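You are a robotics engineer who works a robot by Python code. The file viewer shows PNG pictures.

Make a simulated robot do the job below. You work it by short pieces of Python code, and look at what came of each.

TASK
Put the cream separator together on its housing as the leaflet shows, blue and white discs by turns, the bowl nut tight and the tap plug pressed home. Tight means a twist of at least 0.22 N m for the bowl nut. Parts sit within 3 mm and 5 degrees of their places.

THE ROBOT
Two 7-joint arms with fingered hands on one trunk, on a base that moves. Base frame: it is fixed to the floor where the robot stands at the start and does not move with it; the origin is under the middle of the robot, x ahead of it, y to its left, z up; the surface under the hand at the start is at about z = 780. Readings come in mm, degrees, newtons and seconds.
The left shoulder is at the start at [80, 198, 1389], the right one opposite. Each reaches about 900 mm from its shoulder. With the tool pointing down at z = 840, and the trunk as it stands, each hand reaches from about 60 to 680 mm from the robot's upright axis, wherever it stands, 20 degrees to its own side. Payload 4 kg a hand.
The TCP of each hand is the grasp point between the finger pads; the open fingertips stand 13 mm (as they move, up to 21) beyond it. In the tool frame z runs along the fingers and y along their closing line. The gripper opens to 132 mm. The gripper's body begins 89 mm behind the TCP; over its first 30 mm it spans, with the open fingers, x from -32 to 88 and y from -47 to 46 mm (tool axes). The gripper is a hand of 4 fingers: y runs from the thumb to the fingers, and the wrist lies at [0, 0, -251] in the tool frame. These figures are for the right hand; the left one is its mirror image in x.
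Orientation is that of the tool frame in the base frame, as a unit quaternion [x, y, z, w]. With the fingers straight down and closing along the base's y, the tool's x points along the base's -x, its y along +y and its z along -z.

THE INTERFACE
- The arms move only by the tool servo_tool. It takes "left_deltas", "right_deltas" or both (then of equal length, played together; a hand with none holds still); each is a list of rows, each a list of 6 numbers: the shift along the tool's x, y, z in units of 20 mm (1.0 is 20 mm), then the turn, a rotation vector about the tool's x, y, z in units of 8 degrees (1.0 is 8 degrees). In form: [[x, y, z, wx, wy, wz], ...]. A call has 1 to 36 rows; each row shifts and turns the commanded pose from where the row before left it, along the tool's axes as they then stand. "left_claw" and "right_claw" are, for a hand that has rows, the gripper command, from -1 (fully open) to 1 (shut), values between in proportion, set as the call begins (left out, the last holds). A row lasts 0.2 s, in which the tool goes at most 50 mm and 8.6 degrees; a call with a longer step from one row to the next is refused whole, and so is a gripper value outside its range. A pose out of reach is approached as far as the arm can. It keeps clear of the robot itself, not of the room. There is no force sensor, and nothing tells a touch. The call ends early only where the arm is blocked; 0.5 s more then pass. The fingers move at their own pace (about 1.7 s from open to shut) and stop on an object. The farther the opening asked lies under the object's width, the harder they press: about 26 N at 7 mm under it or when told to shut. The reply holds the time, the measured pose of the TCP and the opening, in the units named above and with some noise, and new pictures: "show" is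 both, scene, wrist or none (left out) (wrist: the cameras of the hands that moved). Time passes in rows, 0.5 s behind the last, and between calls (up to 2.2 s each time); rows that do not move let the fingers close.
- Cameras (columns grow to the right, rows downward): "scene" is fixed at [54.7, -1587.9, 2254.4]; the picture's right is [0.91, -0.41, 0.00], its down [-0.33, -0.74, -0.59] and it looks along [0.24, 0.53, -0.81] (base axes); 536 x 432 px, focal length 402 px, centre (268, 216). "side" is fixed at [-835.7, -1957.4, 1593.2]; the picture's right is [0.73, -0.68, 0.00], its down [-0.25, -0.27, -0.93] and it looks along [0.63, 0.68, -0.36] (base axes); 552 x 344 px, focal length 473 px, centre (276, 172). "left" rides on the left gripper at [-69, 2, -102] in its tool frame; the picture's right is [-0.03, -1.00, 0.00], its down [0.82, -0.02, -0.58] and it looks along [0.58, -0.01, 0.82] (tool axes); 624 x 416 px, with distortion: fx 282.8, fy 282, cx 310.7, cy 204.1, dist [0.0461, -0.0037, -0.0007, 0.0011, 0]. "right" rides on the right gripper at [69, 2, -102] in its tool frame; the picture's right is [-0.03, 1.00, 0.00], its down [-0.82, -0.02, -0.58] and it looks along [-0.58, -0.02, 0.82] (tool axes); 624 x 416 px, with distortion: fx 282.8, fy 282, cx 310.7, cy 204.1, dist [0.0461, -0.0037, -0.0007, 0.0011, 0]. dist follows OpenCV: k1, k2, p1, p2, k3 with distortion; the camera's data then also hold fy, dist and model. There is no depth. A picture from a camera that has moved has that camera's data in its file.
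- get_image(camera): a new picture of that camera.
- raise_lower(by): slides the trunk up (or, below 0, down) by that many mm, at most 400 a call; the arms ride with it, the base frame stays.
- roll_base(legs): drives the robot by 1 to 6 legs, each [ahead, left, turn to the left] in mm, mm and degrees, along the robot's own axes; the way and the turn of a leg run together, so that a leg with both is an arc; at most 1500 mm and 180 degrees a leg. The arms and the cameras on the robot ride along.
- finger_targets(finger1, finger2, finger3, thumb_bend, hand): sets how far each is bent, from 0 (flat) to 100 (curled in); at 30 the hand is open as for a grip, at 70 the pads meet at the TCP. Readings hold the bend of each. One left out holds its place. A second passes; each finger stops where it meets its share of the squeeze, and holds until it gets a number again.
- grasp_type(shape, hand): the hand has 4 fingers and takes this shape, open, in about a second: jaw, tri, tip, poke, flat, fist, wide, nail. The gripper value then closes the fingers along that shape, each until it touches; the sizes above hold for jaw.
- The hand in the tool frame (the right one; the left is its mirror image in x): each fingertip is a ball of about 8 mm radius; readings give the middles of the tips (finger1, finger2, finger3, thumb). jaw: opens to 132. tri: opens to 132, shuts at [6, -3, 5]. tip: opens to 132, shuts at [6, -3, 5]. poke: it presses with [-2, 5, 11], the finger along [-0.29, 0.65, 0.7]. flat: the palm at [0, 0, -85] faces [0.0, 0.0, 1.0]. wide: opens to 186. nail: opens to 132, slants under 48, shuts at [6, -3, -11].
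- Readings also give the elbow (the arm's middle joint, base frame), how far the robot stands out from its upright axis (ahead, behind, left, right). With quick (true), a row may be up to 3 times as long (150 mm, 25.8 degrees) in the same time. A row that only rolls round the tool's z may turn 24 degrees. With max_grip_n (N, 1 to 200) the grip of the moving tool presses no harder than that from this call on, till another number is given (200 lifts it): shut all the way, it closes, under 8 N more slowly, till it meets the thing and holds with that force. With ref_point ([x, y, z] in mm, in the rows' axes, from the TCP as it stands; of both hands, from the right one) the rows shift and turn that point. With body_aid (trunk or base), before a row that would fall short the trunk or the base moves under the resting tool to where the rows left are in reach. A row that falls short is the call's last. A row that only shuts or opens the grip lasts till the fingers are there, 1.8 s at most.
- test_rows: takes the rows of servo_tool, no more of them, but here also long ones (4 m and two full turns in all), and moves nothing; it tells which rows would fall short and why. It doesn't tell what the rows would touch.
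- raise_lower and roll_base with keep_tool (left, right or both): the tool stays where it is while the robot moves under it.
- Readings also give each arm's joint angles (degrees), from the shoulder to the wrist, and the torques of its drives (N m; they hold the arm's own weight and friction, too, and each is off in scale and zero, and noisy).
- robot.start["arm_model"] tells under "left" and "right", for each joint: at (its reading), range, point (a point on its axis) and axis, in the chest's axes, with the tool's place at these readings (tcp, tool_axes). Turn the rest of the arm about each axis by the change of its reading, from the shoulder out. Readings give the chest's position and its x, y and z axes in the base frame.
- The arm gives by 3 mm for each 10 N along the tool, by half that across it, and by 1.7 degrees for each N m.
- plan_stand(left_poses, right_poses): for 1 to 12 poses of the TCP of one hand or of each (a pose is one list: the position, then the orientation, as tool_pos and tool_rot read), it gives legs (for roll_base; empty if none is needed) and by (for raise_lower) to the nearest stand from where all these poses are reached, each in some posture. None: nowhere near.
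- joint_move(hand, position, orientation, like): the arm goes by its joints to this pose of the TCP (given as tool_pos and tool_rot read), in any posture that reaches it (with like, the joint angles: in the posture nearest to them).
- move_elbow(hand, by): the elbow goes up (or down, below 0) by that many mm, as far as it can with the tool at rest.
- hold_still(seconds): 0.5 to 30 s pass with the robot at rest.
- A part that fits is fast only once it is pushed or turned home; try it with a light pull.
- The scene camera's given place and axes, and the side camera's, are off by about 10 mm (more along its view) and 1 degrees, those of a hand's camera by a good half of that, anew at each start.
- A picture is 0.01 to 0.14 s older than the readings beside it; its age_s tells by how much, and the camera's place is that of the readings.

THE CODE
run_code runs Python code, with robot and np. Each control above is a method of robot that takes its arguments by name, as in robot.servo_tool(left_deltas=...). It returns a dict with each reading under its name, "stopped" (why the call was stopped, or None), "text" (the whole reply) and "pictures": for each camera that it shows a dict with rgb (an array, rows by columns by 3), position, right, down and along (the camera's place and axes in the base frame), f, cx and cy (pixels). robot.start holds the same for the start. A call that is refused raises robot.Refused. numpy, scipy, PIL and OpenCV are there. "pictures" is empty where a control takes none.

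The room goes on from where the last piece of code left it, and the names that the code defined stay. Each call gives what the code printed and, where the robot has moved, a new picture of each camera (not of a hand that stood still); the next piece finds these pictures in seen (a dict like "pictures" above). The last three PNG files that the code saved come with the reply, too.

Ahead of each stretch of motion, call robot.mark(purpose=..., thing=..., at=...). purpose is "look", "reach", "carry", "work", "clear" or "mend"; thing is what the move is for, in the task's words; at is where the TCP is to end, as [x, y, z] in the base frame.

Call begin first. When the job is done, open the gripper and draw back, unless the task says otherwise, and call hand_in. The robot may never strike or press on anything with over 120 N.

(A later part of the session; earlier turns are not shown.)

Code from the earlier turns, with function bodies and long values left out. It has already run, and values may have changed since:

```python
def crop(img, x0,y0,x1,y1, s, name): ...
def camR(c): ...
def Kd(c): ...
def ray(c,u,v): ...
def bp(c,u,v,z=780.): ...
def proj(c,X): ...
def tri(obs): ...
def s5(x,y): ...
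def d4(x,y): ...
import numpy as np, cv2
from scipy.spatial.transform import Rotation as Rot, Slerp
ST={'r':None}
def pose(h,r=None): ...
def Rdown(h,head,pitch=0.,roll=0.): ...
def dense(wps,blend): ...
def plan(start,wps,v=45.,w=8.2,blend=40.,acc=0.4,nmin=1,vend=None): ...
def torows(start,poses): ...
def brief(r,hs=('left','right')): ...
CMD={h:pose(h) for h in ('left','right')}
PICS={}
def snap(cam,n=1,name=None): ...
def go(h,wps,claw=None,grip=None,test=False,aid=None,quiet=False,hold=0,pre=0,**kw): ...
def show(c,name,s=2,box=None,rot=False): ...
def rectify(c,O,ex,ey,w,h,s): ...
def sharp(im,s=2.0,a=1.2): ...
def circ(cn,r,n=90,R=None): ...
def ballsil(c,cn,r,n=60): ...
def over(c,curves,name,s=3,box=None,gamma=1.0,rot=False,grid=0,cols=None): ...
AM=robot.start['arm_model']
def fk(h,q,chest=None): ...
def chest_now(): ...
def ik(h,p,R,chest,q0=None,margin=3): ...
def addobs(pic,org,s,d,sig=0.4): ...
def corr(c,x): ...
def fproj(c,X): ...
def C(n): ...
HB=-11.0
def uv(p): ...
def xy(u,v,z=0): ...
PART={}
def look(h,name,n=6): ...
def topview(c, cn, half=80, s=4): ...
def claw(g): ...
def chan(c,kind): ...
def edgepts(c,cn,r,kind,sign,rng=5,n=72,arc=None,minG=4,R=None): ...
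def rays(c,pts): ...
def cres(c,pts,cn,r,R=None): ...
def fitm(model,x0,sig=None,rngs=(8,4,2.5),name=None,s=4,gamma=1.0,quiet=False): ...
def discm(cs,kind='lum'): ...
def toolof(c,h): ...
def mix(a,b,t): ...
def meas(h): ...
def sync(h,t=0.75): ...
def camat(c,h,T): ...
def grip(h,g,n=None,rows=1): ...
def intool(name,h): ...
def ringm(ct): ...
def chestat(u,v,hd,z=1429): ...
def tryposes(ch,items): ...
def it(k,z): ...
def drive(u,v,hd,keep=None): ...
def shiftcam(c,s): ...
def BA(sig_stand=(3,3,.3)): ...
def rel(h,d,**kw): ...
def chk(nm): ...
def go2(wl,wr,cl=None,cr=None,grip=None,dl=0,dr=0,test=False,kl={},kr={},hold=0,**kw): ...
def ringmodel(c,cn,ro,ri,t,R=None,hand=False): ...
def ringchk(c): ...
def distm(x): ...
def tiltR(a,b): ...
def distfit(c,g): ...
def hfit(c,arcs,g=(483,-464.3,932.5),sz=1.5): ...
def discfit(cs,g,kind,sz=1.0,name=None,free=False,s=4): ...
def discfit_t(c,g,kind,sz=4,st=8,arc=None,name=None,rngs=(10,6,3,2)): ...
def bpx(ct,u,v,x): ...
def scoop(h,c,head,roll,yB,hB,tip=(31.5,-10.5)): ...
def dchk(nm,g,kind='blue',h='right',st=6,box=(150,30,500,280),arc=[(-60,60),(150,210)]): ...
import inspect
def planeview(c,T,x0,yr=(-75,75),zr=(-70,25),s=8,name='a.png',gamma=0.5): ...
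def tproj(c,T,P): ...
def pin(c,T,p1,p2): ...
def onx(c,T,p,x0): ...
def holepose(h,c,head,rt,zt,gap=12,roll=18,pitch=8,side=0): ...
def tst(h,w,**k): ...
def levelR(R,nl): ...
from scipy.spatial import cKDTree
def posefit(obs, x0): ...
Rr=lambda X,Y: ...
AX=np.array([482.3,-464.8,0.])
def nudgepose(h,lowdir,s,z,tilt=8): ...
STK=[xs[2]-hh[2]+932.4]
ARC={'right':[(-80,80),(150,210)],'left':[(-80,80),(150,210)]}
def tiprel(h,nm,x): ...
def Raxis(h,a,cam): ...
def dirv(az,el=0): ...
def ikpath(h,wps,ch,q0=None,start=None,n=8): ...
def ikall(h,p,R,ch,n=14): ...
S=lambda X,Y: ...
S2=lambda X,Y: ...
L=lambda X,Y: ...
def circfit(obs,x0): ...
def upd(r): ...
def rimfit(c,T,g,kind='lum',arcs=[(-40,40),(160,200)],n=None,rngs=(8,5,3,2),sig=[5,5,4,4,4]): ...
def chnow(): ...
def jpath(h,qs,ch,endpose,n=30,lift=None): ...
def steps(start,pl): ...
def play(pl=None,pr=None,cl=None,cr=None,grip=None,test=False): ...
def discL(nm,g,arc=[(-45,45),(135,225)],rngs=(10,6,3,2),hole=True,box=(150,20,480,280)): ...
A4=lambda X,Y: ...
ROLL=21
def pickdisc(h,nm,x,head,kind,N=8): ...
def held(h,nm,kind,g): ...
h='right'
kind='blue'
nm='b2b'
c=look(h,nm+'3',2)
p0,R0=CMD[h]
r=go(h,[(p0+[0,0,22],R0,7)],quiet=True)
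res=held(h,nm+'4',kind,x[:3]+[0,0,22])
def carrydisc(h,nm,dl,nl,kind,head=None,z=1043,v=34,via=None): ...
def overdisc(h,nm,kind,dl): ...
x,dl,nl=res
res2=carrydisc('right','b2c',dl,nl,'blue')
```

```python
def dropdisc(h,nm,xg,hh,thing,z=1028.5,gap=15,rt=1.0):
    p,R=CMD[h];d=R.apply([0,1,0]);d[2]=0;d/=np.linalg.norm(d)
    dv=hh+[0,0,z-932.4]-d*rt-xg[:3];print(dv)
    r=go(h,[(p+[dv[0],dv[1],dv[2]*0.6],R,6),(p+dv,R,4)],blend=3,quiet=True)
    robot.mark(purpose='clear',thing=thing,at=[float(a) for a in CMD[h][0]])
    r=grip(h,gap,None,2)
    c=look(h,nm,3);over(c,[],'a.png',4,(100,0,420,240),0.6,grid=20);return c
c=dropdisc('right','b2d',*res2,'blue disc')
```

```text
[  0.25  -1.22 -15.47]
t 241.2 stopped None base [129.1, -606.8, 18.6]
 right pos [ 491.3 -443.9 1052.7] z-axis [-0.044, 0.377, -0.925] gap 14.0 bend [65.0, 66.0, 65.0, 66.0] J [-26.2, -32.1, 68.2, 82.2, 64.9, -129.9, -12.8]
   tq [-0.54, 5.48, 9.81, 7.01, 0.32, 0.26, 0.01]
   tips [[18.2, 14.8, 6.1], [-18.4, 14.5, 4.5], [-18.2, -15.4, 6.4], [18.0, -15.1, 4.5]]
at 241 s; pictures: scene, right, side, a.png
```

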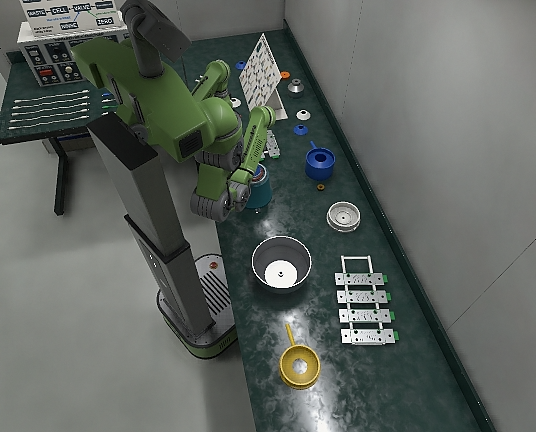

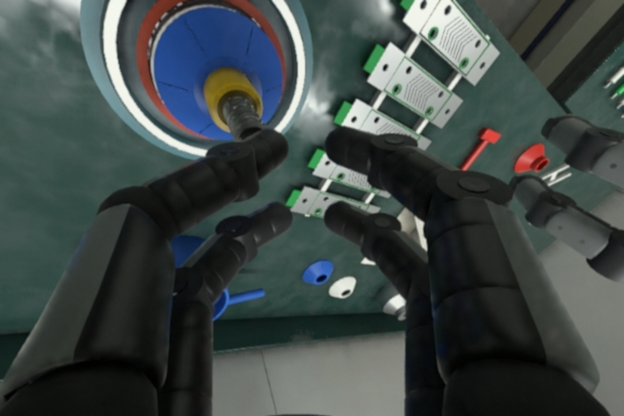

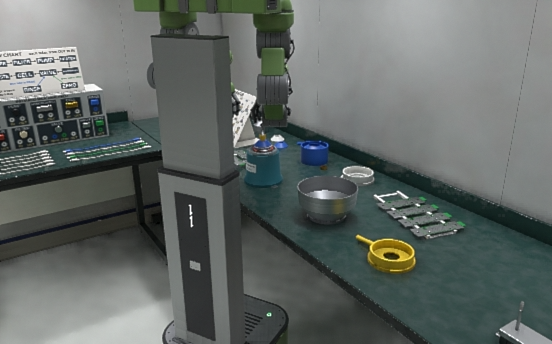

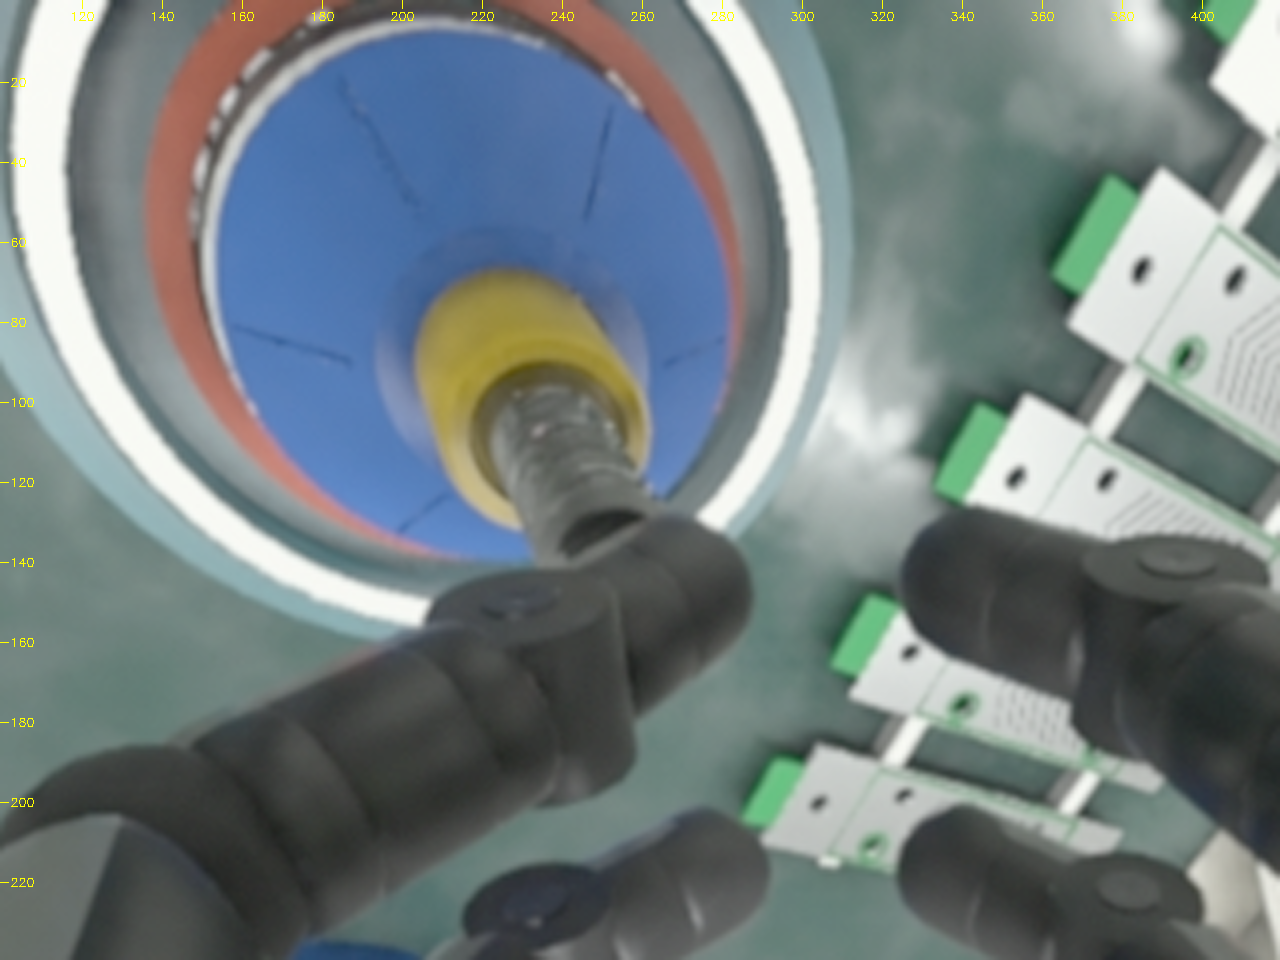

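```python
hh=hfit(c,[(0,360)]);xs=discfit_t(c,hh+[0,0,16],'blue',st=3,sz=3,arc=[(0,360)]);STK.append(xs[2]-hh[2]+932.4);print(STK,xs[:2]-hh[:2])
print(PART)
DP={'whitefar':(951,-62),'bluefar':(884,-162),'whitemid':(642,195),'blueleft':(819,512),'whiteleft':(690,587)}
def besthead(ch,cpt,heads,zt=12,h='left',roll=21,q0=[0,-10,30,80,60,-120,0]):
    out=[]
    lo,hi=np.array(AM[h]['range']).T
    for hd in heads:
        p,R=holepose(h,cpt,hd,5,zt,roll=roll);q,ep,er=ik(h,p,R,ch,q0)
        out.append('%d:%s'%(hd,('m%d j4 %d'%(np.min(np.minimum(q-lo,hi-q)),q[3])) if ep+3*er<2 else 'e%d'%(ep+3*er)))
    return ' | '.join(out)
for st in ((300,80,-30),(300,40,-30),(300,60,-15)):
    ch=chestat(*st,z=1425);print(st,ch)
    for k,v in DP.items(): print('  ',k,besthead(ch,list(v)+[780],(-30,0,30,60,90,120,150)))
    print('   housing',besthead(ch,AX+[0,0,1043],(-60,-30,0,30,60)))
```

```text
fit [481.46, -464.9, 931.66] n [42] med [0.09]
fit [481.58, -463.87, 947.53, 0.31, -1.18] n [65, 36] med [0.2, 0.19]
[np.float64(939.6978514666075), np.float64(945.0507206994815), np.float64(948.2635002597835)] [0.12 1.03]
{'base': array([ 669.05, -508.  ,  790.  ]), 'bluecover': array([ 838.83, -449.98,  858.  ]), 'yellowcone': array([ 881.56, -628.09,  838.  ]), 'whitecover': array([ 786.11, -764.36,  820.  ]), 'white1': array([ 557.11, -636.17,  799.  ]), 'blue1': array([ 382.62, -597.99,  799.  ]), 'blue2': array([ 657.18, -708.22,  799.  ]), 'whitefar': array([951.83, -60.25, 799.  ]), 'bluefar': array([ 884.55, -160.92,  799.  ]), 'hood': array([1002.12,  132.26,  857.  ]), 'float': array([1009.95,  297.98,  795.  ]), 'whitemid': array([643.32, 195.17, 799.  ]), 'blueleft': array([818.86, 511.57, 799.  ]), 'whiteleft': array([689.47, 586.89, 799.  ]), 'ring': array([562.71, 447.69, 795.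  ]), 'nut': array([ 787.17, -558.93,  790.  ]), 'spindle': array([ 482.76, -462.79,  944.  ])}
(300, 80, -30) (array([ 309.75,   21.29, 1425.  ]), -41.0)
   whitefar -30:m27 j4 40 | 0:m34 j4 52 | 30:m38 j4 59 | 60:m37 j4 62 | 90:m37 j4 57 | 120:m34 j4 48 | 150:m27 j4 33
   bluefar -30:m32 j4 50 | 0:m37 j4 58 | 30:m43 j4 60 | 60:m40 j4 61 | 90:m37 j4 56 | 120:m33 j4 45 | 150:m24 j4 29
   whitemid -30:m24 j4 96 | 0:m16 j4 99 | 30:m11 j4 102 | 60:m12 j4 106 | 90:m17 j4 108 | 120:m17 j4 108 | 150:m20 j4 104
   blueleft -30:e41 | 0:e27 | 30:e4 | 60:m6 j4 42 | 90:m9 j4 51 | 120:m13 j4 54 | 150:m18 j4 55
   whiteleft -30:e59 | 0:e78 | 30:e92 | 60:e95 | 90:e81 | 120:e54 | 150:e23
   housing -60:m44 j4 58 | -30:m48 j4 63 | 0:m46 j4 63 | 30:m40 j4 56 | 60:m31 j4 43
(300, 40, -30) (array([ 302.12,  -17.98, 1425.  ]), -41.0)
   whitefar -30:m27 j4 40 | 0:m33 j4 53 | 30:m29 j4 66 | 60:m24 j4 72 | 90:m38 j4 60 | 120:m36 j4 51 | 150:m30 j4 38
   bluefar -30:m33 j4 53 | 0:m39 j4 60 | 30:m39 j4 66 | 60:m40 j4 66 | 90:m39 j4 61 | 120:m37 j4 51 | 150:m32 j4 38
   whitemid -30:m18 j4 92 | 0:m11 j4 94 | 30:m6 j4 98 | 60:m5 j4 102 | 90:m14 j4 105 | 120:m20 j4 106 | 150:m23 j4 104
   blueleft -30:e66 | 0:e53 | 30:e31 | 60:e3 | 90:m7 j4 41 | 120:m11 j4 42 | 150:m16 j4 46
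   whiteleft -30:e86 | 0:e98 | 30:e105 | 60:e104 | 90:e90 | 120:e63 | 150:e32
   housing -60:m37 j4 66 | -30:m42 j4 71 | 0:m41 j4 70 | 30:m34 j4 63 | 60:m24 j4 48
(300, 60, -15) (array([ 305.94,    1.65, 1425.  ]), -26.0)
   whitefar -30:e9 | 0:m27 j4 39 | 30:m36 j4 45 | 60:m34 j4 50 | 90:m31 j4 46 | 120:m24 j4 32 | 150:e18
   bluefar -30:m23 j4 34 | 0:m35 j4 44 | 30:m40 j4 48 | 60:m34 j4 52 | 90:m31 j4 44 | 120:m20 j4 26 | 150:e23
   whitemid -30:m40 j4 94 | 0:m35 j4 97 | 30:m29 j4 102 | 60:m23 j4 105 | 90:m19 j4 106 | 120:m21 j4 105 | 150:m25 j4 100
   blueleft -30:e42 | 0:e27 | 30:e2 | 60:m27 j4 43 | 90:m29 j4 51 | 120:m34 j4 55 | 150:m35 j4 53
   whiteleft -30:e36 | 0:e27 | 30:e7 | 60:m9 j4 40 | 90:m10 j4 52 | 120:m14 j4 52 | 150:m19 j4 56
   housing -60:m44 j4 52 | -30:m47 j4 57 | 0:m43 j4 58 | 30:m39 j4 52 | 60:m37 j4 40
at 241 s; pictures: none, as the robot has not moved
```

```python
cs=look('scene','sc4',6);cs2=look('side','sd4',6)
B=xy(300,55,0);cur=np.array(ST['r']['robot x, y, heading'][:2]+[0])
cv=[circ(B+[0,0,100],275,120),circ(cur+[0,0,100],275,120),np.array([xy(366,v,780) for v in range(-1200,700,20)]),np.array([xy(366,v,0) for v in range(-1200,700,20)])]
over(cs,cv,'a.png',3,(0,0,400,380),0.6);over(cs2,cv,'b.png',3,(0,60,420,344),0.5)
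over(C('scene0'),cv,'c.png',3,(0,0,400,380),0.5)
```

```text
at 241 s; pictures: a.png, b.png, c.png
```

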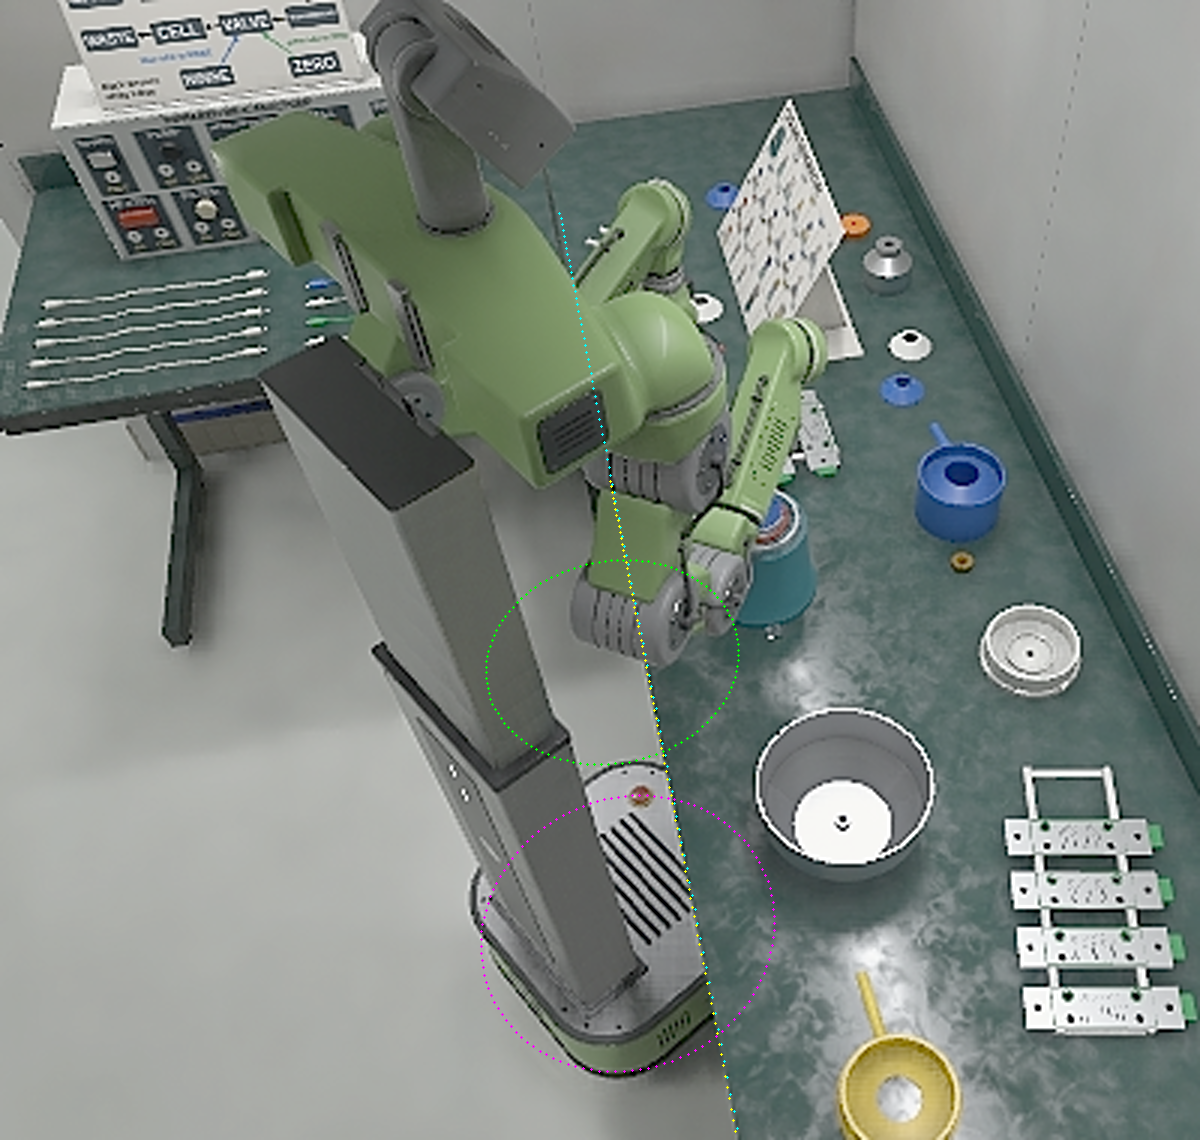

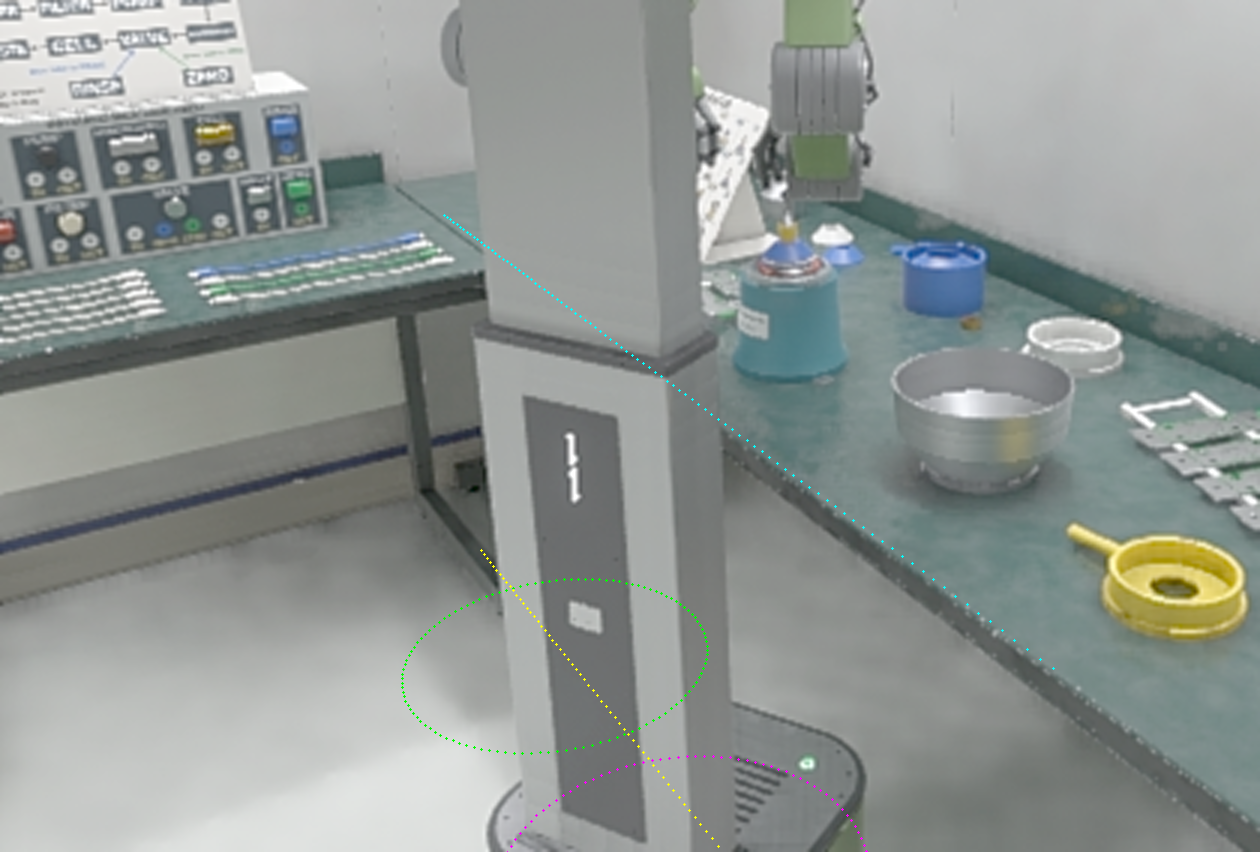

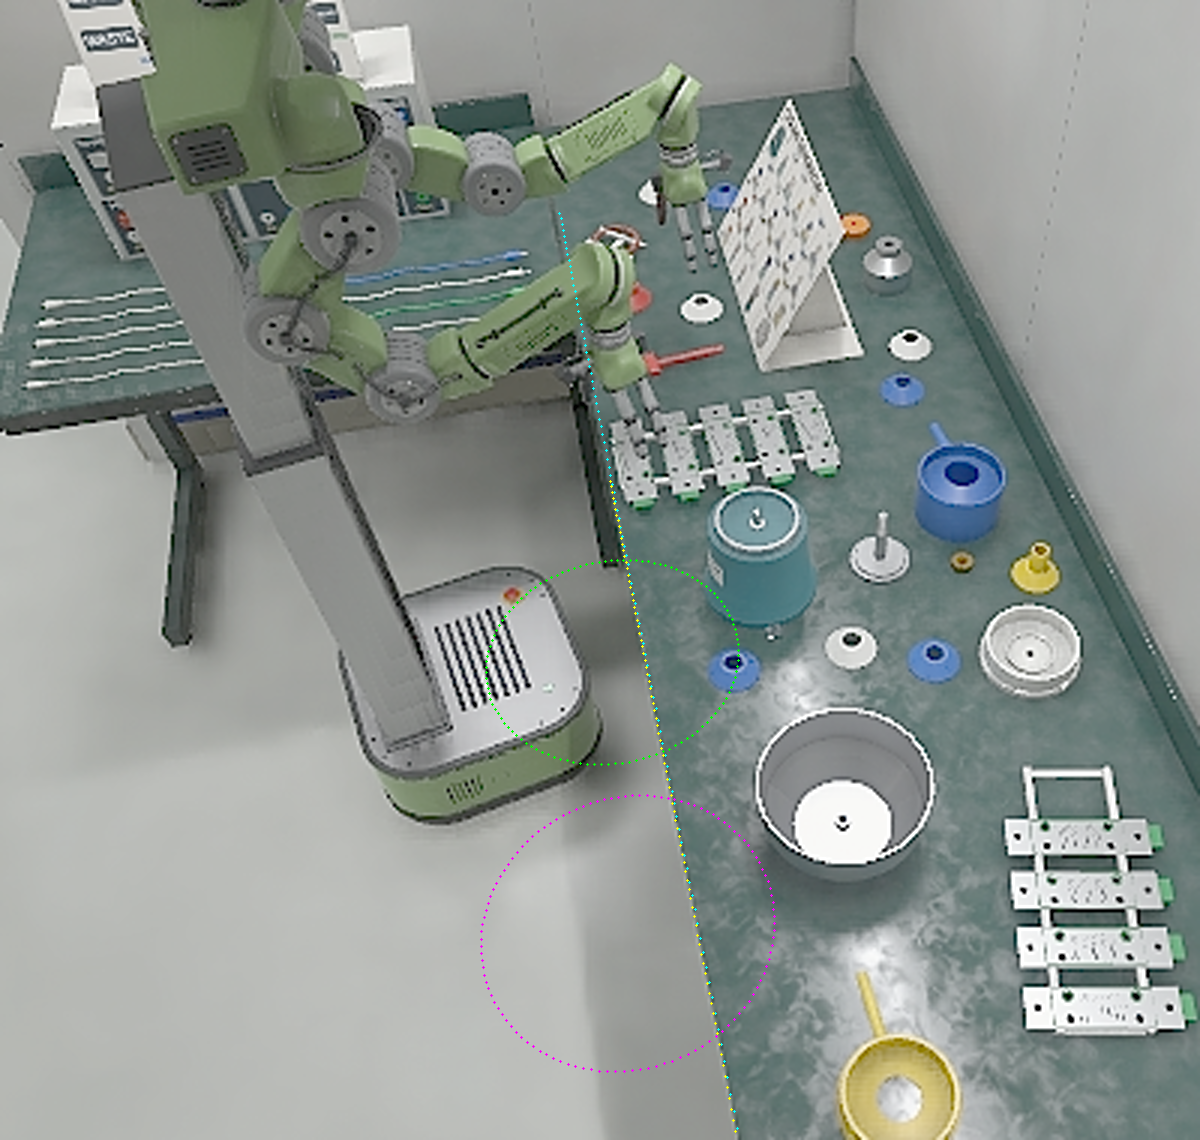

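```python
def pre(pose_,st):
    """pose that the tool must have now, to be at pose_ after driving to the stand st"""
    x,y,h=ST['r']['robot x, y, heading'];t=xy(st[0],st[1],0);Rz=Rot.from_euler('z',h-(st[2]+HB),degrees=True)
    return Rz.apply(np.array(pose_[0],float)-t)+[x,y,0],Rz*pose_[1]
SB=(300,55,-15)
print(sync('right',0.6),sync('left',0.6))
pr_=pre((np.array([190,-490,1040.]),Rdown('right',-10)),SB)
pl_=pre((np.array([840,-190,1040.]),Rdown('left',30,8,-15)),SB)
p0,R0=CMD['right'];print(pr_[0],pl_[0])
wr=[(p0+[0,0,22],R0),(np.array([540,-720,1075.]),mix((p0,R0),pr_,0.5)[1]),pr_]
wl=[pl_]
if go2(wl,wr,dl=4,test=True):
    robot.mark(purpose='reach',thing='white disc',at=[950,-75,805])
    r=go2(wl,wr,dl=4,cl=claw(12),grip=8)
    r=drive(*SB)
    cl=look('left','B1L',3);over(cl,[circ(list(DP['whitefar'])+[780],38.4,60),circ(list(DP['bluefar'])+[780],38.4,60)],'a.png',2,None,0.7,grid=20)
```

```text
(array([-0.97, -0.27, -0.01]), array([-0.1 , -0.25, -0.04])) (array([-0.26,  1.51,  1.42]), array([0.19, 0.08, 0.03]))
[  389.   -1034.11  1040.  ] [ 641.17 -364.1  1040.  ]
17 right hand would fall short: row 7, 8, 9, 10, 11, 12, 13, 14, 15, 16, 17 (row 7: the arm would meet the robot's body; short by 26.0 mm and 1.0 degrees; another posture of the arm reaches the last pose; with body_aid the robot looks for a place from which the rows are in reach)
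left fingertips at the last pose, as now bent (base frame): [[683.0, -396.0, 1045.0], [693.0, -361.0, 1051.0], [602.0, -333.0, 1026.0], [593.0, -368.0, 1021.0]]
right fingertips at the last pose, as now bent (base frame): [[368.0, -1032.0, 1034.0], [397.0, -1012.0, 1035.0], [415.0, -1037.0, 1034.0], [385.0, -1057.0, 1035.0]]
at 241 s; pictures: scene, side
```

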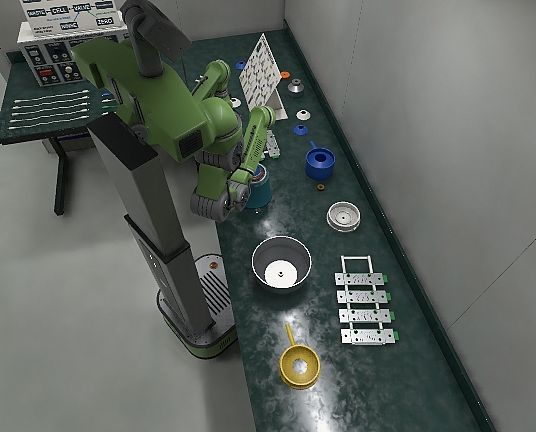

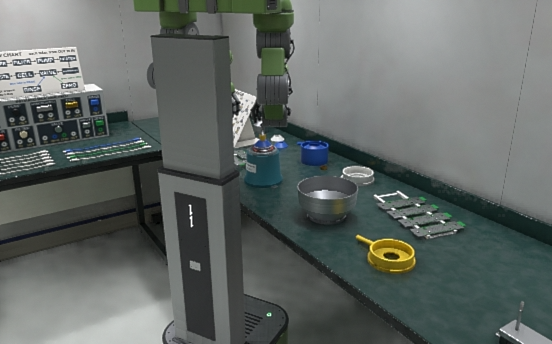

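```python
pr_=pre((np.array([175,-535,1020.]),Rdown('right',-15)),SB);print(pr_[0])
wr=[(p0+[0,0,22],R0),(np.array([630,-680,1060.]),mix((p0,R0),pr_,0.4)[1]),(np.array([575,-950,1030.]),mix((p0,R0),pr_,0.8)[1]),pr_]
if go2(wl,wr,dl=4,test=True,blend=80):
    robot.mark(purpose='reach',thing='white disc',at=[950,-75,805])
    r=go2(wl,wr,dl=6,cl=claw(12),grip=8,blend=80)
    r=drive(*SB)
    cl=look('left','B1L',3);over(cl,[circ(list(DP['whitefar'])+[780],38.4,60),circ(list(DP['bluefar'])+[780],38.4,60)],'a.png',2,None,0.7,grid=20)
```

```text
[  409.92 -1076.69  1020.  ]
20 every row is in reach
left fingertips at the last pose, as now bent (base frame): [[683.0, -396.0, 1045.0], [693.0, -361.0, 1051.0], [602.0, -333.0, 1026.0], [593.0, -368.0, 1021.0]]
right fingertips at the last pose, as now bent (base frame): [[388.0, -1073.0, 1014.0], [420.0, -1055.0, 1015.0], [435.0, -1082.0, 1014.0], [403.0, -1099.0, 1015.0]]
rows 20 [array([0.23, 0.2 , 1.3 ]), array([ 0.98, -0.71,  0.7 ])]
t 245.8 stopped None base [129.1, -606.8, 18.6]
 left pos [ 641.4 -363.9 1041.3] z-axis [0.279, 0.06, -0.958] gap 11.3 bend [66.0, 66.0, 66.0, 67.0] J [-16.7, -11.2, 67.1, 55.7, 36.2, -116.8, 20.2]
   tq [-0.76, 9.61, 11.73, 6.82, 0.24, 0.33, 0.02]
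 right pos [  410.9 -1077.4  1020.7] z-axis [-0.001, 0.002, -1.0] gap 13.4 bend [65.0, 66.0, 65.0, 66.0] J [84.7, -33.3, 73.7, 72.3, 60.7, -148.4, -125.1]
   tq [-1.06, 6.14, 9.72, 7.23, -0.1, -0.07, -0.03]
leg [140.07765361664593, 629.4097960625267, -44.6]
t 249.6 stopped None base [309.3, -7.7, -25.9]
 left pos [ 838.1 -190.7 1042.6] z-axis [0.244, -0.153, -0.958] gap 11.3 bend [66.0, 66.0, 66.0, 67.0] J [-16.7, -11.3, 67.2, 55.8, 36.2, -116.9, 20.2]
   tq [-0.22, 10.27, 11.58, 6.16, 0.14, 0.35, 0.05]
 right pos [ 174.7 -538.6 1018.8] z-axis [0.005, 0.005, -1.0] gap 13.4 bend [65.0, 66.0, 65.0, 66.0] J [84.7, -33.3, 73.7, 72.3, 60.7, -148.4, -125.1]
   tq [-1.05, 6.79, 10.27, 6.59, -0.06, -0.13, -0.02]
wanted [304.98  -3.25] -26.0
at 250 s; pictures: scene, right, left, side, a.png
```

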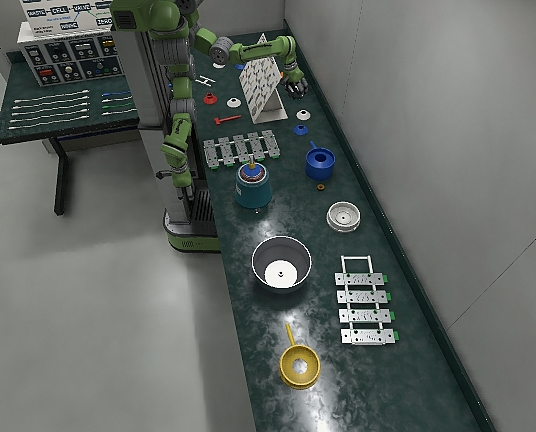

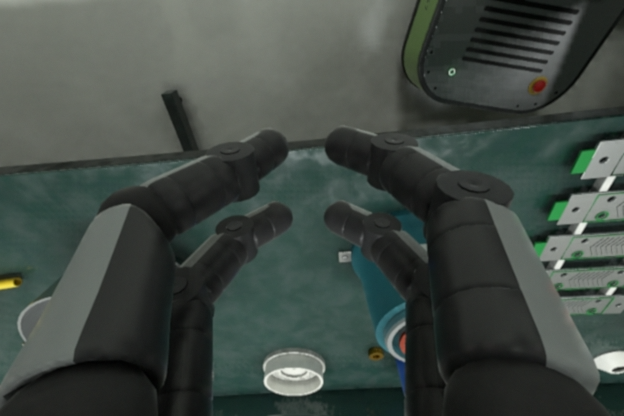

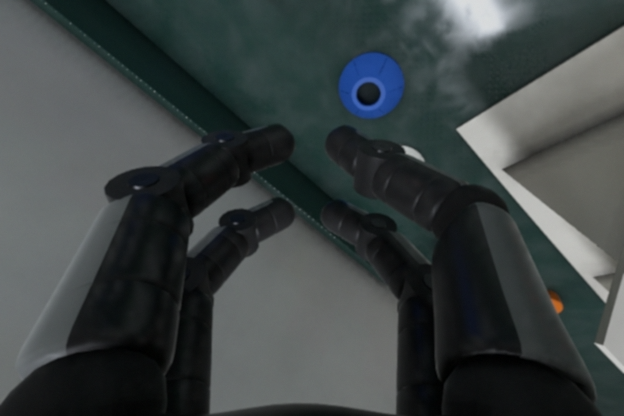

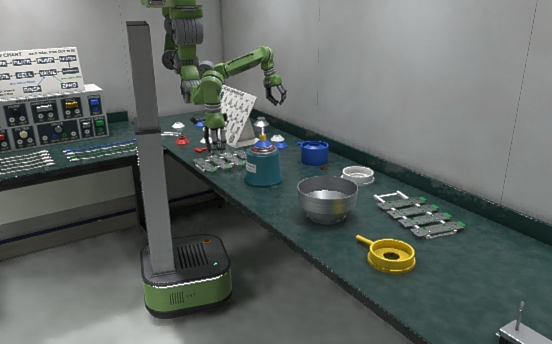

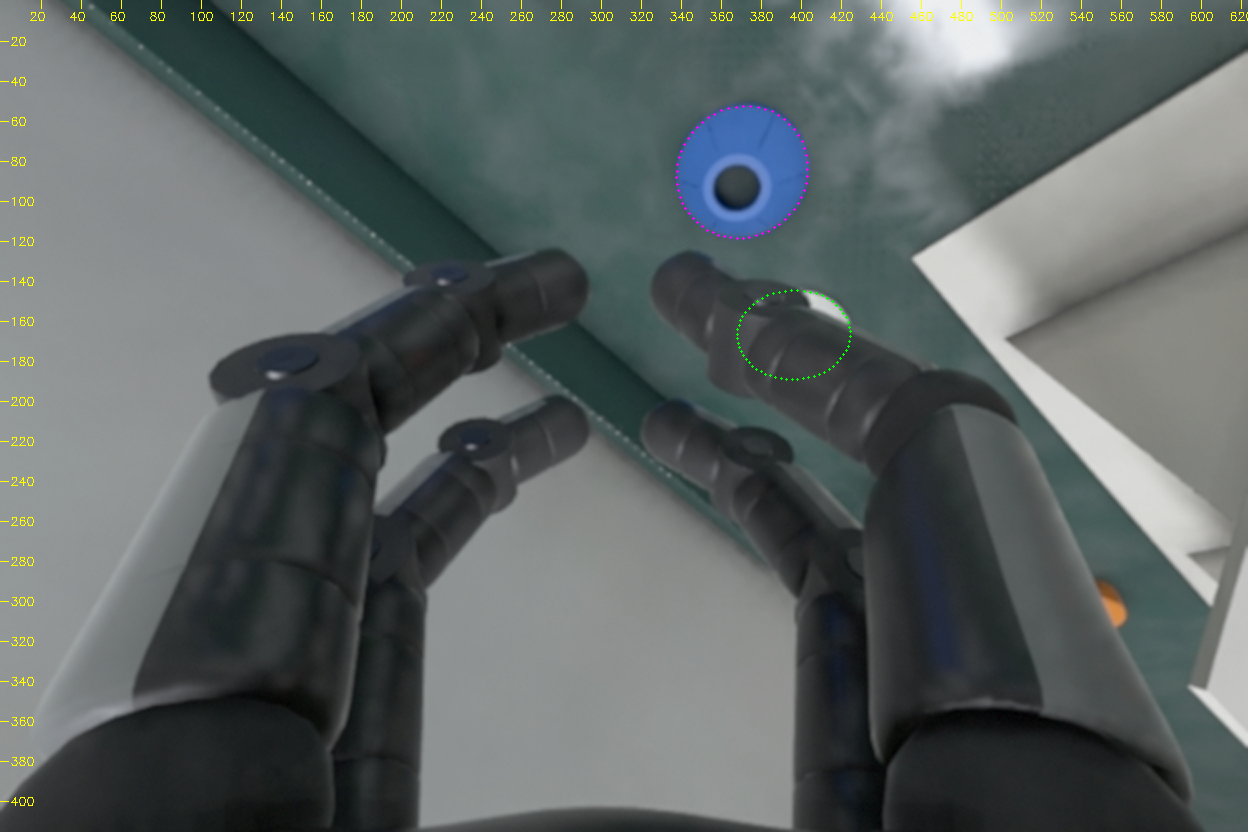

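```python
cs=look('scene','sc5',6);cs2=look('side','sd5',6);c=look('right','B1R',3)
print('plate corner',uv(bp(cl,456,129,783)),'gusset1',uv(bp(cl,503,169,784)),'gusset2',uv(bp(cl,593,277,784)),'plate edge',uv(bp(cl,622,25,783)),uv(bp(cl,605,302,783)))
print('foot',uv(bp(c,172,93,40)),uv(bp(c,185,148,40)))
s0=C('scene0')
for nm,px in (('plate rear R',(862/3,356/3)),('plate front R',(762/3,370/3))): print(nm,uv(bp(s0,*px,783)))
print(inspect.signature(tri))
over(s0,[],'a.png',8,(215,20,325,135),0.8,grid=10)
over(cs2,[],'b.png',10,(190,70,290,160),0.8,grid=10)
over(cl,[],'c.png',4,(400,0,624,416),0.9,grid=20)
```

```text
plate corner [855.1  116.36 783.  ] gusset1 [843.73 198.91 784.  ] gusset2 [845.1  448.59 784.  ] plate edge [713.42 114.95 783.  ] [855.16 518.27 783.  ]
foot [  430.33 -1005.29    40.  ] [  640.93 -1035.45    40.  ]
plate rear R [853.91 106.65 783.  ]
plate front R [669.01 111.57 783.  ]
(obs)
at 250 s; pictures: a.png, b.png, c.png
```

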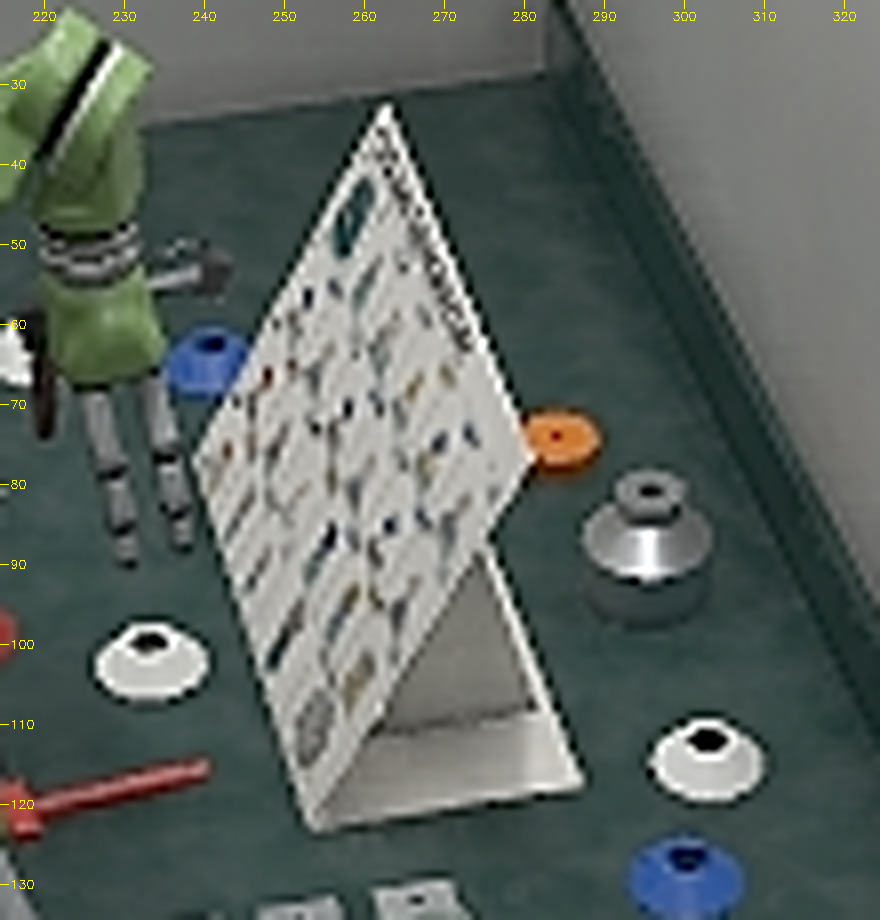

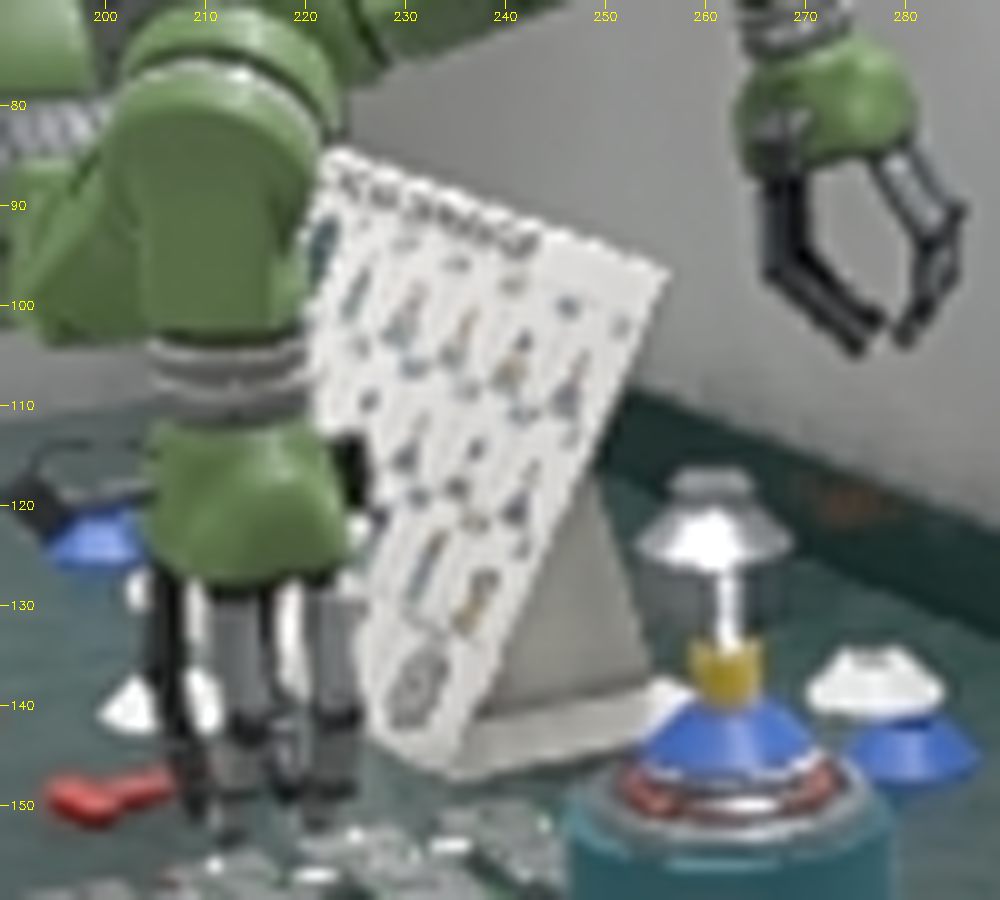

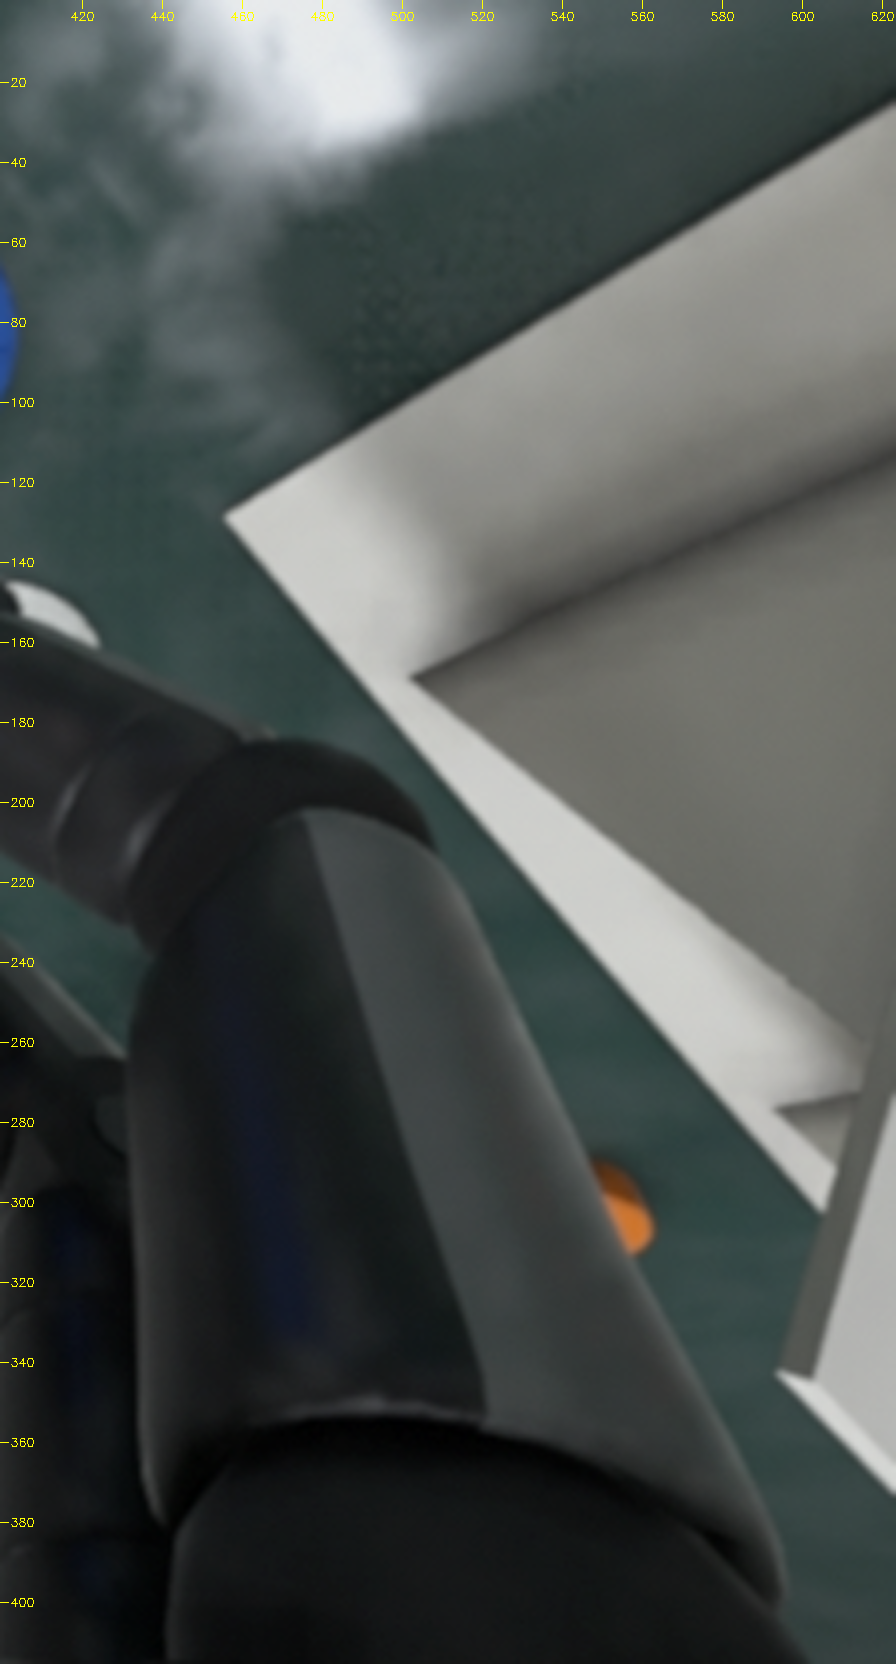

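```python
try:
    TR=tri([(s0,281,76.2),(cs2,256.2,96.3),(cl,594,343)]);TL=tri([(s0,262.4,32),(cs2,222.3,83.8)])
except Exception as e:
    TR=tri([(s0,(281,76.2)),(cs2,(256.2,96.3)),(cl,(594,343))]);TL=tri([(s0,(262.4,32)),(cs2,(222.3,83.8))])
print(TR,TL)
TR=np.array(TR[0] if isinstance(TR,tuple) else TR);TL=np.array(TL[0] if isinstance(TL,tuple) else TL)
print(uv(TR),uv(TL))
```

```text
(array([ 827.15,  -30.07, 1039.45]), [array([0.1, 0.2]), array([-0. ,  0.1]), array([2.5, 3.7])]) (array([ 905.25,  376.42, 1042.43]), [array([0.1, 0. ]), array([-0.1, -0. ])])
[ 817.69  128.31 1039.45] [ 816.79  542.24 1042.43]
at 250 s; pictures: none, as the robot has not moved
```

```python
bd=[xy(669+149*t,v,783+258*t) for t in np.linspace(0,1,30) for v in np.linspace(116,546,44)]
for v in (199,449):
    for t in np.linspace(0,1,15):
        for s in np.linspace(0,1,12): bd.append(xy((669+100*t)*(1-s)+(845-76*t)*s,v,783+173*t))
bd+=[xy(u,v,784) for u in np.linspace(669,855,15) for v in np.linspace(116,546,30)]
LEAF=cKDTree(np.array(bd))
def body(h,p,R,q,ch,gap=12):
    sg=1 if h=='right' else -1
    S=[];pts=fk(h,q,ch)[0];pts=pts+(p-pts[-1])
    for i,j,rr in((2,3,65),(3,4,60),(4,5,48),(5,6,45)):
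        for t in np.linspace(0,1,6): S.append(list(pts[i]*(1-t)+pts[j]*t)+[rr,i])
    loc=[(0,0,z,rr) for z,rr in((-251,42),(-215,42),(-185,42),(-150,50),(-120,50))]+[(sg*72,0,-104,20),(sg*45,0,-108,14)]
    g=gap/2+8
    for xx in(-18,18):
        for s in(-1,1): loc+=[(xx,s*g,5,9),(xx,s*(g*0.75+19),-15,11),(xx,s*(g*0.6+34),-45,14),(xx,s*36,-75,14)]
    for l in loc: S.append(list(p+R.apply(l[:3]))+[l[3],7 if l[2]<-130 else 8 if l[2]<-90 else 9])
    return np.array(S)
def clear(h,p,R,ch,q0=[0,-10,30,80,60,-120,0],gap=12):
    q,ep,er=ik(h,p,R,ch,q0);S=body(h,p,R,q,ch,gap)
    d=LEAF.query(S[:,:3])[0]-S[:,3];uu=np.array([uv(s[:3])[0] for s in S]);wall=np.min(np.where(S[:,2]<860,1085,1105)-uu-S[:,3])
    lo,hi=np.array(AM[h]['range']).T
    return 'e%.0f m%.0f leaf %.0f(%d) wall %.0f'%(ep+3*er,np.min(np.minimum(q-lo,hi-q)),d.min(),S[d.argmin(),4],wall),q
ch=chnow()
for k,v in DP.items():
    print(k)
    for hd in (-60,-30,0,30,60,90,120,150,180):
        p,R=holepose('left',list(v)+[780],hd,5,12,roll=21);s,q=clear('left',p,R,ch);print('   ',hd,s,q.round().astype(int).tolist())
```

```text
whitefar
    -60 e36 m14 leaf 24(4) wall 73 [10, 54, -12, 19, 43, -78, -123]
    -30 e10 m14 leaf 15(4) wall 84 [12, 52, -12, 19, 45, -69, -102]
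    0 e0 m27 leaf -19(4) wall 91 [11, 32, 1, 39, 41, -70, -66]
    30 e0 m37 leaf -27(4) wall 80 [8, 19, 11, 45, 27, -64, -30]
    60 e0 m34 leaf -35(4) wall 82 [3, 18, 8, 50, 12, -65, 11]
    90 e0 m31 leaf -23(4) wall 85 [-1, 24, 5, 46, 1, -72, 53]
    120 e0 m25 leaf -6(4) wall 89 [-4, 37, -1, 32, -2, -78, 90]
    150 e18 m14 leaf 19(4) wall 82 [-4, 53, -12, 19, 0, -78, 120]
    180 e42 m14 leaf 24(4) wall 68 [-2, 54, -12, 19, 10, -85, 146]
bluefar
    -60 e18 m14 leaf 14(4) wall 119 [-2, 53, -12, 19, 45, -75, -114]
    -30 e0 m24 leaf -17(4) wall 131 [-1, 37, -2, 34, 45, -75, -83]
    0 e0 m32 leaf -20(4) wall 138 [-3, 22, 6, 48, 36, -70, -50]
    30 e0 m41 leaf 2(4) wall 127 [-7, 14, 15, 48, 21, -64, -12]
    60 e0 m35 leaf 36(4) wall 129 [-12, 17, 9, 52, 7, -69, 30]
    90 e0 m32 leaf 64(4) wall 132 [-16, 24, 6, 45, 0, -77, 70]
    120 e0 m21 leaf 70(9) wall 136 [-18, 42, -5, 28, -1, -82, 105]
    150 e22 m14 leaf 64(9) wall 128 [-17, 53, -12, 19, 4, -83, 133]
    180 e42 m14 leaf 77(9) wall 115 [-14, 54, -12, 19, 15, -88, 158]
whitemid
    -60 e0 m32 leaf 34(9) wall 419 [51, -20, 13, 91, 57, -132, -128]
    -30 e0 m41 leaf 36(9) wall 437 [59, -24, 15, 92, 59, -123, -112]
    0 e0 m37 leaf 34(9) wall 444 [66, -29, 15, 96, 56, -109, -97]
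    30 e0 m30 leaf 29(9) wall 433 [68, -36, 15, 100, 50, -93, -81]
    60 e0 m24 leaf 33(9) wall 435 [64, -42, 15, 104, 39, -74, -55]
    90 e0 m21 leaf 40(9) wall 437 [48, -45, 15, 105, 18, -61, -8]
    120 e0 m22 leaf 46(9) wall 442 [30, -44, 15, 104, 2, -72, 51]
    150 e0 m26 leaf 49(8) wall 434 [21, -40, 18, 100, 4, -92, 95]
    180 e0 m30 leaf 38(8) wall 421 [22, -36, 24, 92, 15, -109, 130]
blueleft
    -60 e56 m3 leaf 54(9) wall 312 [72, 54, -12, 22, 28, -92, -169]
    -30 e51 m14 leaf 53(9) wall 323 [76, 55, -12, 19, 36, -87, -149]
    0 e36 m14 leaf 58(9) wall 330 [79, 54, -12, 19, 42, -81, -129]
    30 e12 m14 leaf 63(9) wall 319 [81, 53, -12, 19, 45, -73, -108]
    60 e0 m26 leaf 60(8) wall 321 [81, 33, 0, 38, 43, -74, -75]
    90 e0 m29 leaf 30(8) wall 324 [78, 20, 8, 48, 32, -68, -40]
    120 e0 m34 leaf 28(8) wall 328 [73, 16, 10, 52, 16, -65, -1]
    150 e0 m33 leaf 44(7) wall 321 [68, 19, 7, 51, 4, -70, 41]
    180 e0 m29 leaf 33(4) wall 307 [65, 28, 3, 42, -1, -79, 80]
whiteleft
    -60 e65 m3 leaf 148(9) wall 443 [84, 48, -12, 35, 26, -104, -169]
    -30 e46 m11 leaf 139(9) wall 464 [90, 55, -12, 19, 32, -90, -161]
    0 e37 m13 leaf 142(9) wall 471 [94, 54, -12, 19, 40, -86, -140]
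    30 e18 m10 leaf 148(9) wall 460 [97, 53, -12, 19, 44, -79, -119]
    60 e0 m9 leaf 155(9) wall 462 [98, 38, -3, 34, 47, -79, -90]
    90 e0 m10 leaf 155(8) wall 465 [97, 22, 6, 48, 40, -74, -59]
    120 e0 m14 leaf 133(8) wall 469 [93, 11, 17, 49, 26, -66, -24]
    150 e0 m19 leaf 132(8) wall 462 [88, 12, 13, 54, 10, -68, 18]
    180 e0 m24 leaf 146(9) wall 448 [83, 18, 8, 51, 2, -76, 59]
at 250 s; pictures: none, as the robot has not moved
```

```python
r=ST['r'];q=np.array(r['left_joint angles']);S=body('left',*pose('left'),q,ch)
print(fk('left',q,ch)[0].round())
cv=[ballsil(cs2,s[:3],s[3]) for s in S if s[4] in(3,4,5,7,8)]
over(cs2,cv,'a.png',9,(170,10,300,120),0.8,grid=10,cols=[(255,0,255)])
cv=[ballsil(cs,s[:3],s[3]) for s in S if s[4] in(3,4,5,7,8)]
over(cs,cv,'b.png',9,(185,10,320,120),0.8,grid=10,cols=[(255,0,255)])
```

```text
[[ 463.  136. 1533.]
 [ 463.  136. 1433.]
 [ 440.  158. 1268.]
 [ 557.   50. 1204.]
 [ 633.  -20. 1207.]
 [ 775. -151. 1284.]
 [ 792. -162. 1217.]
 [ 837. -190. 1044.]]
at 250 s; pictures: a.png, b.png
```

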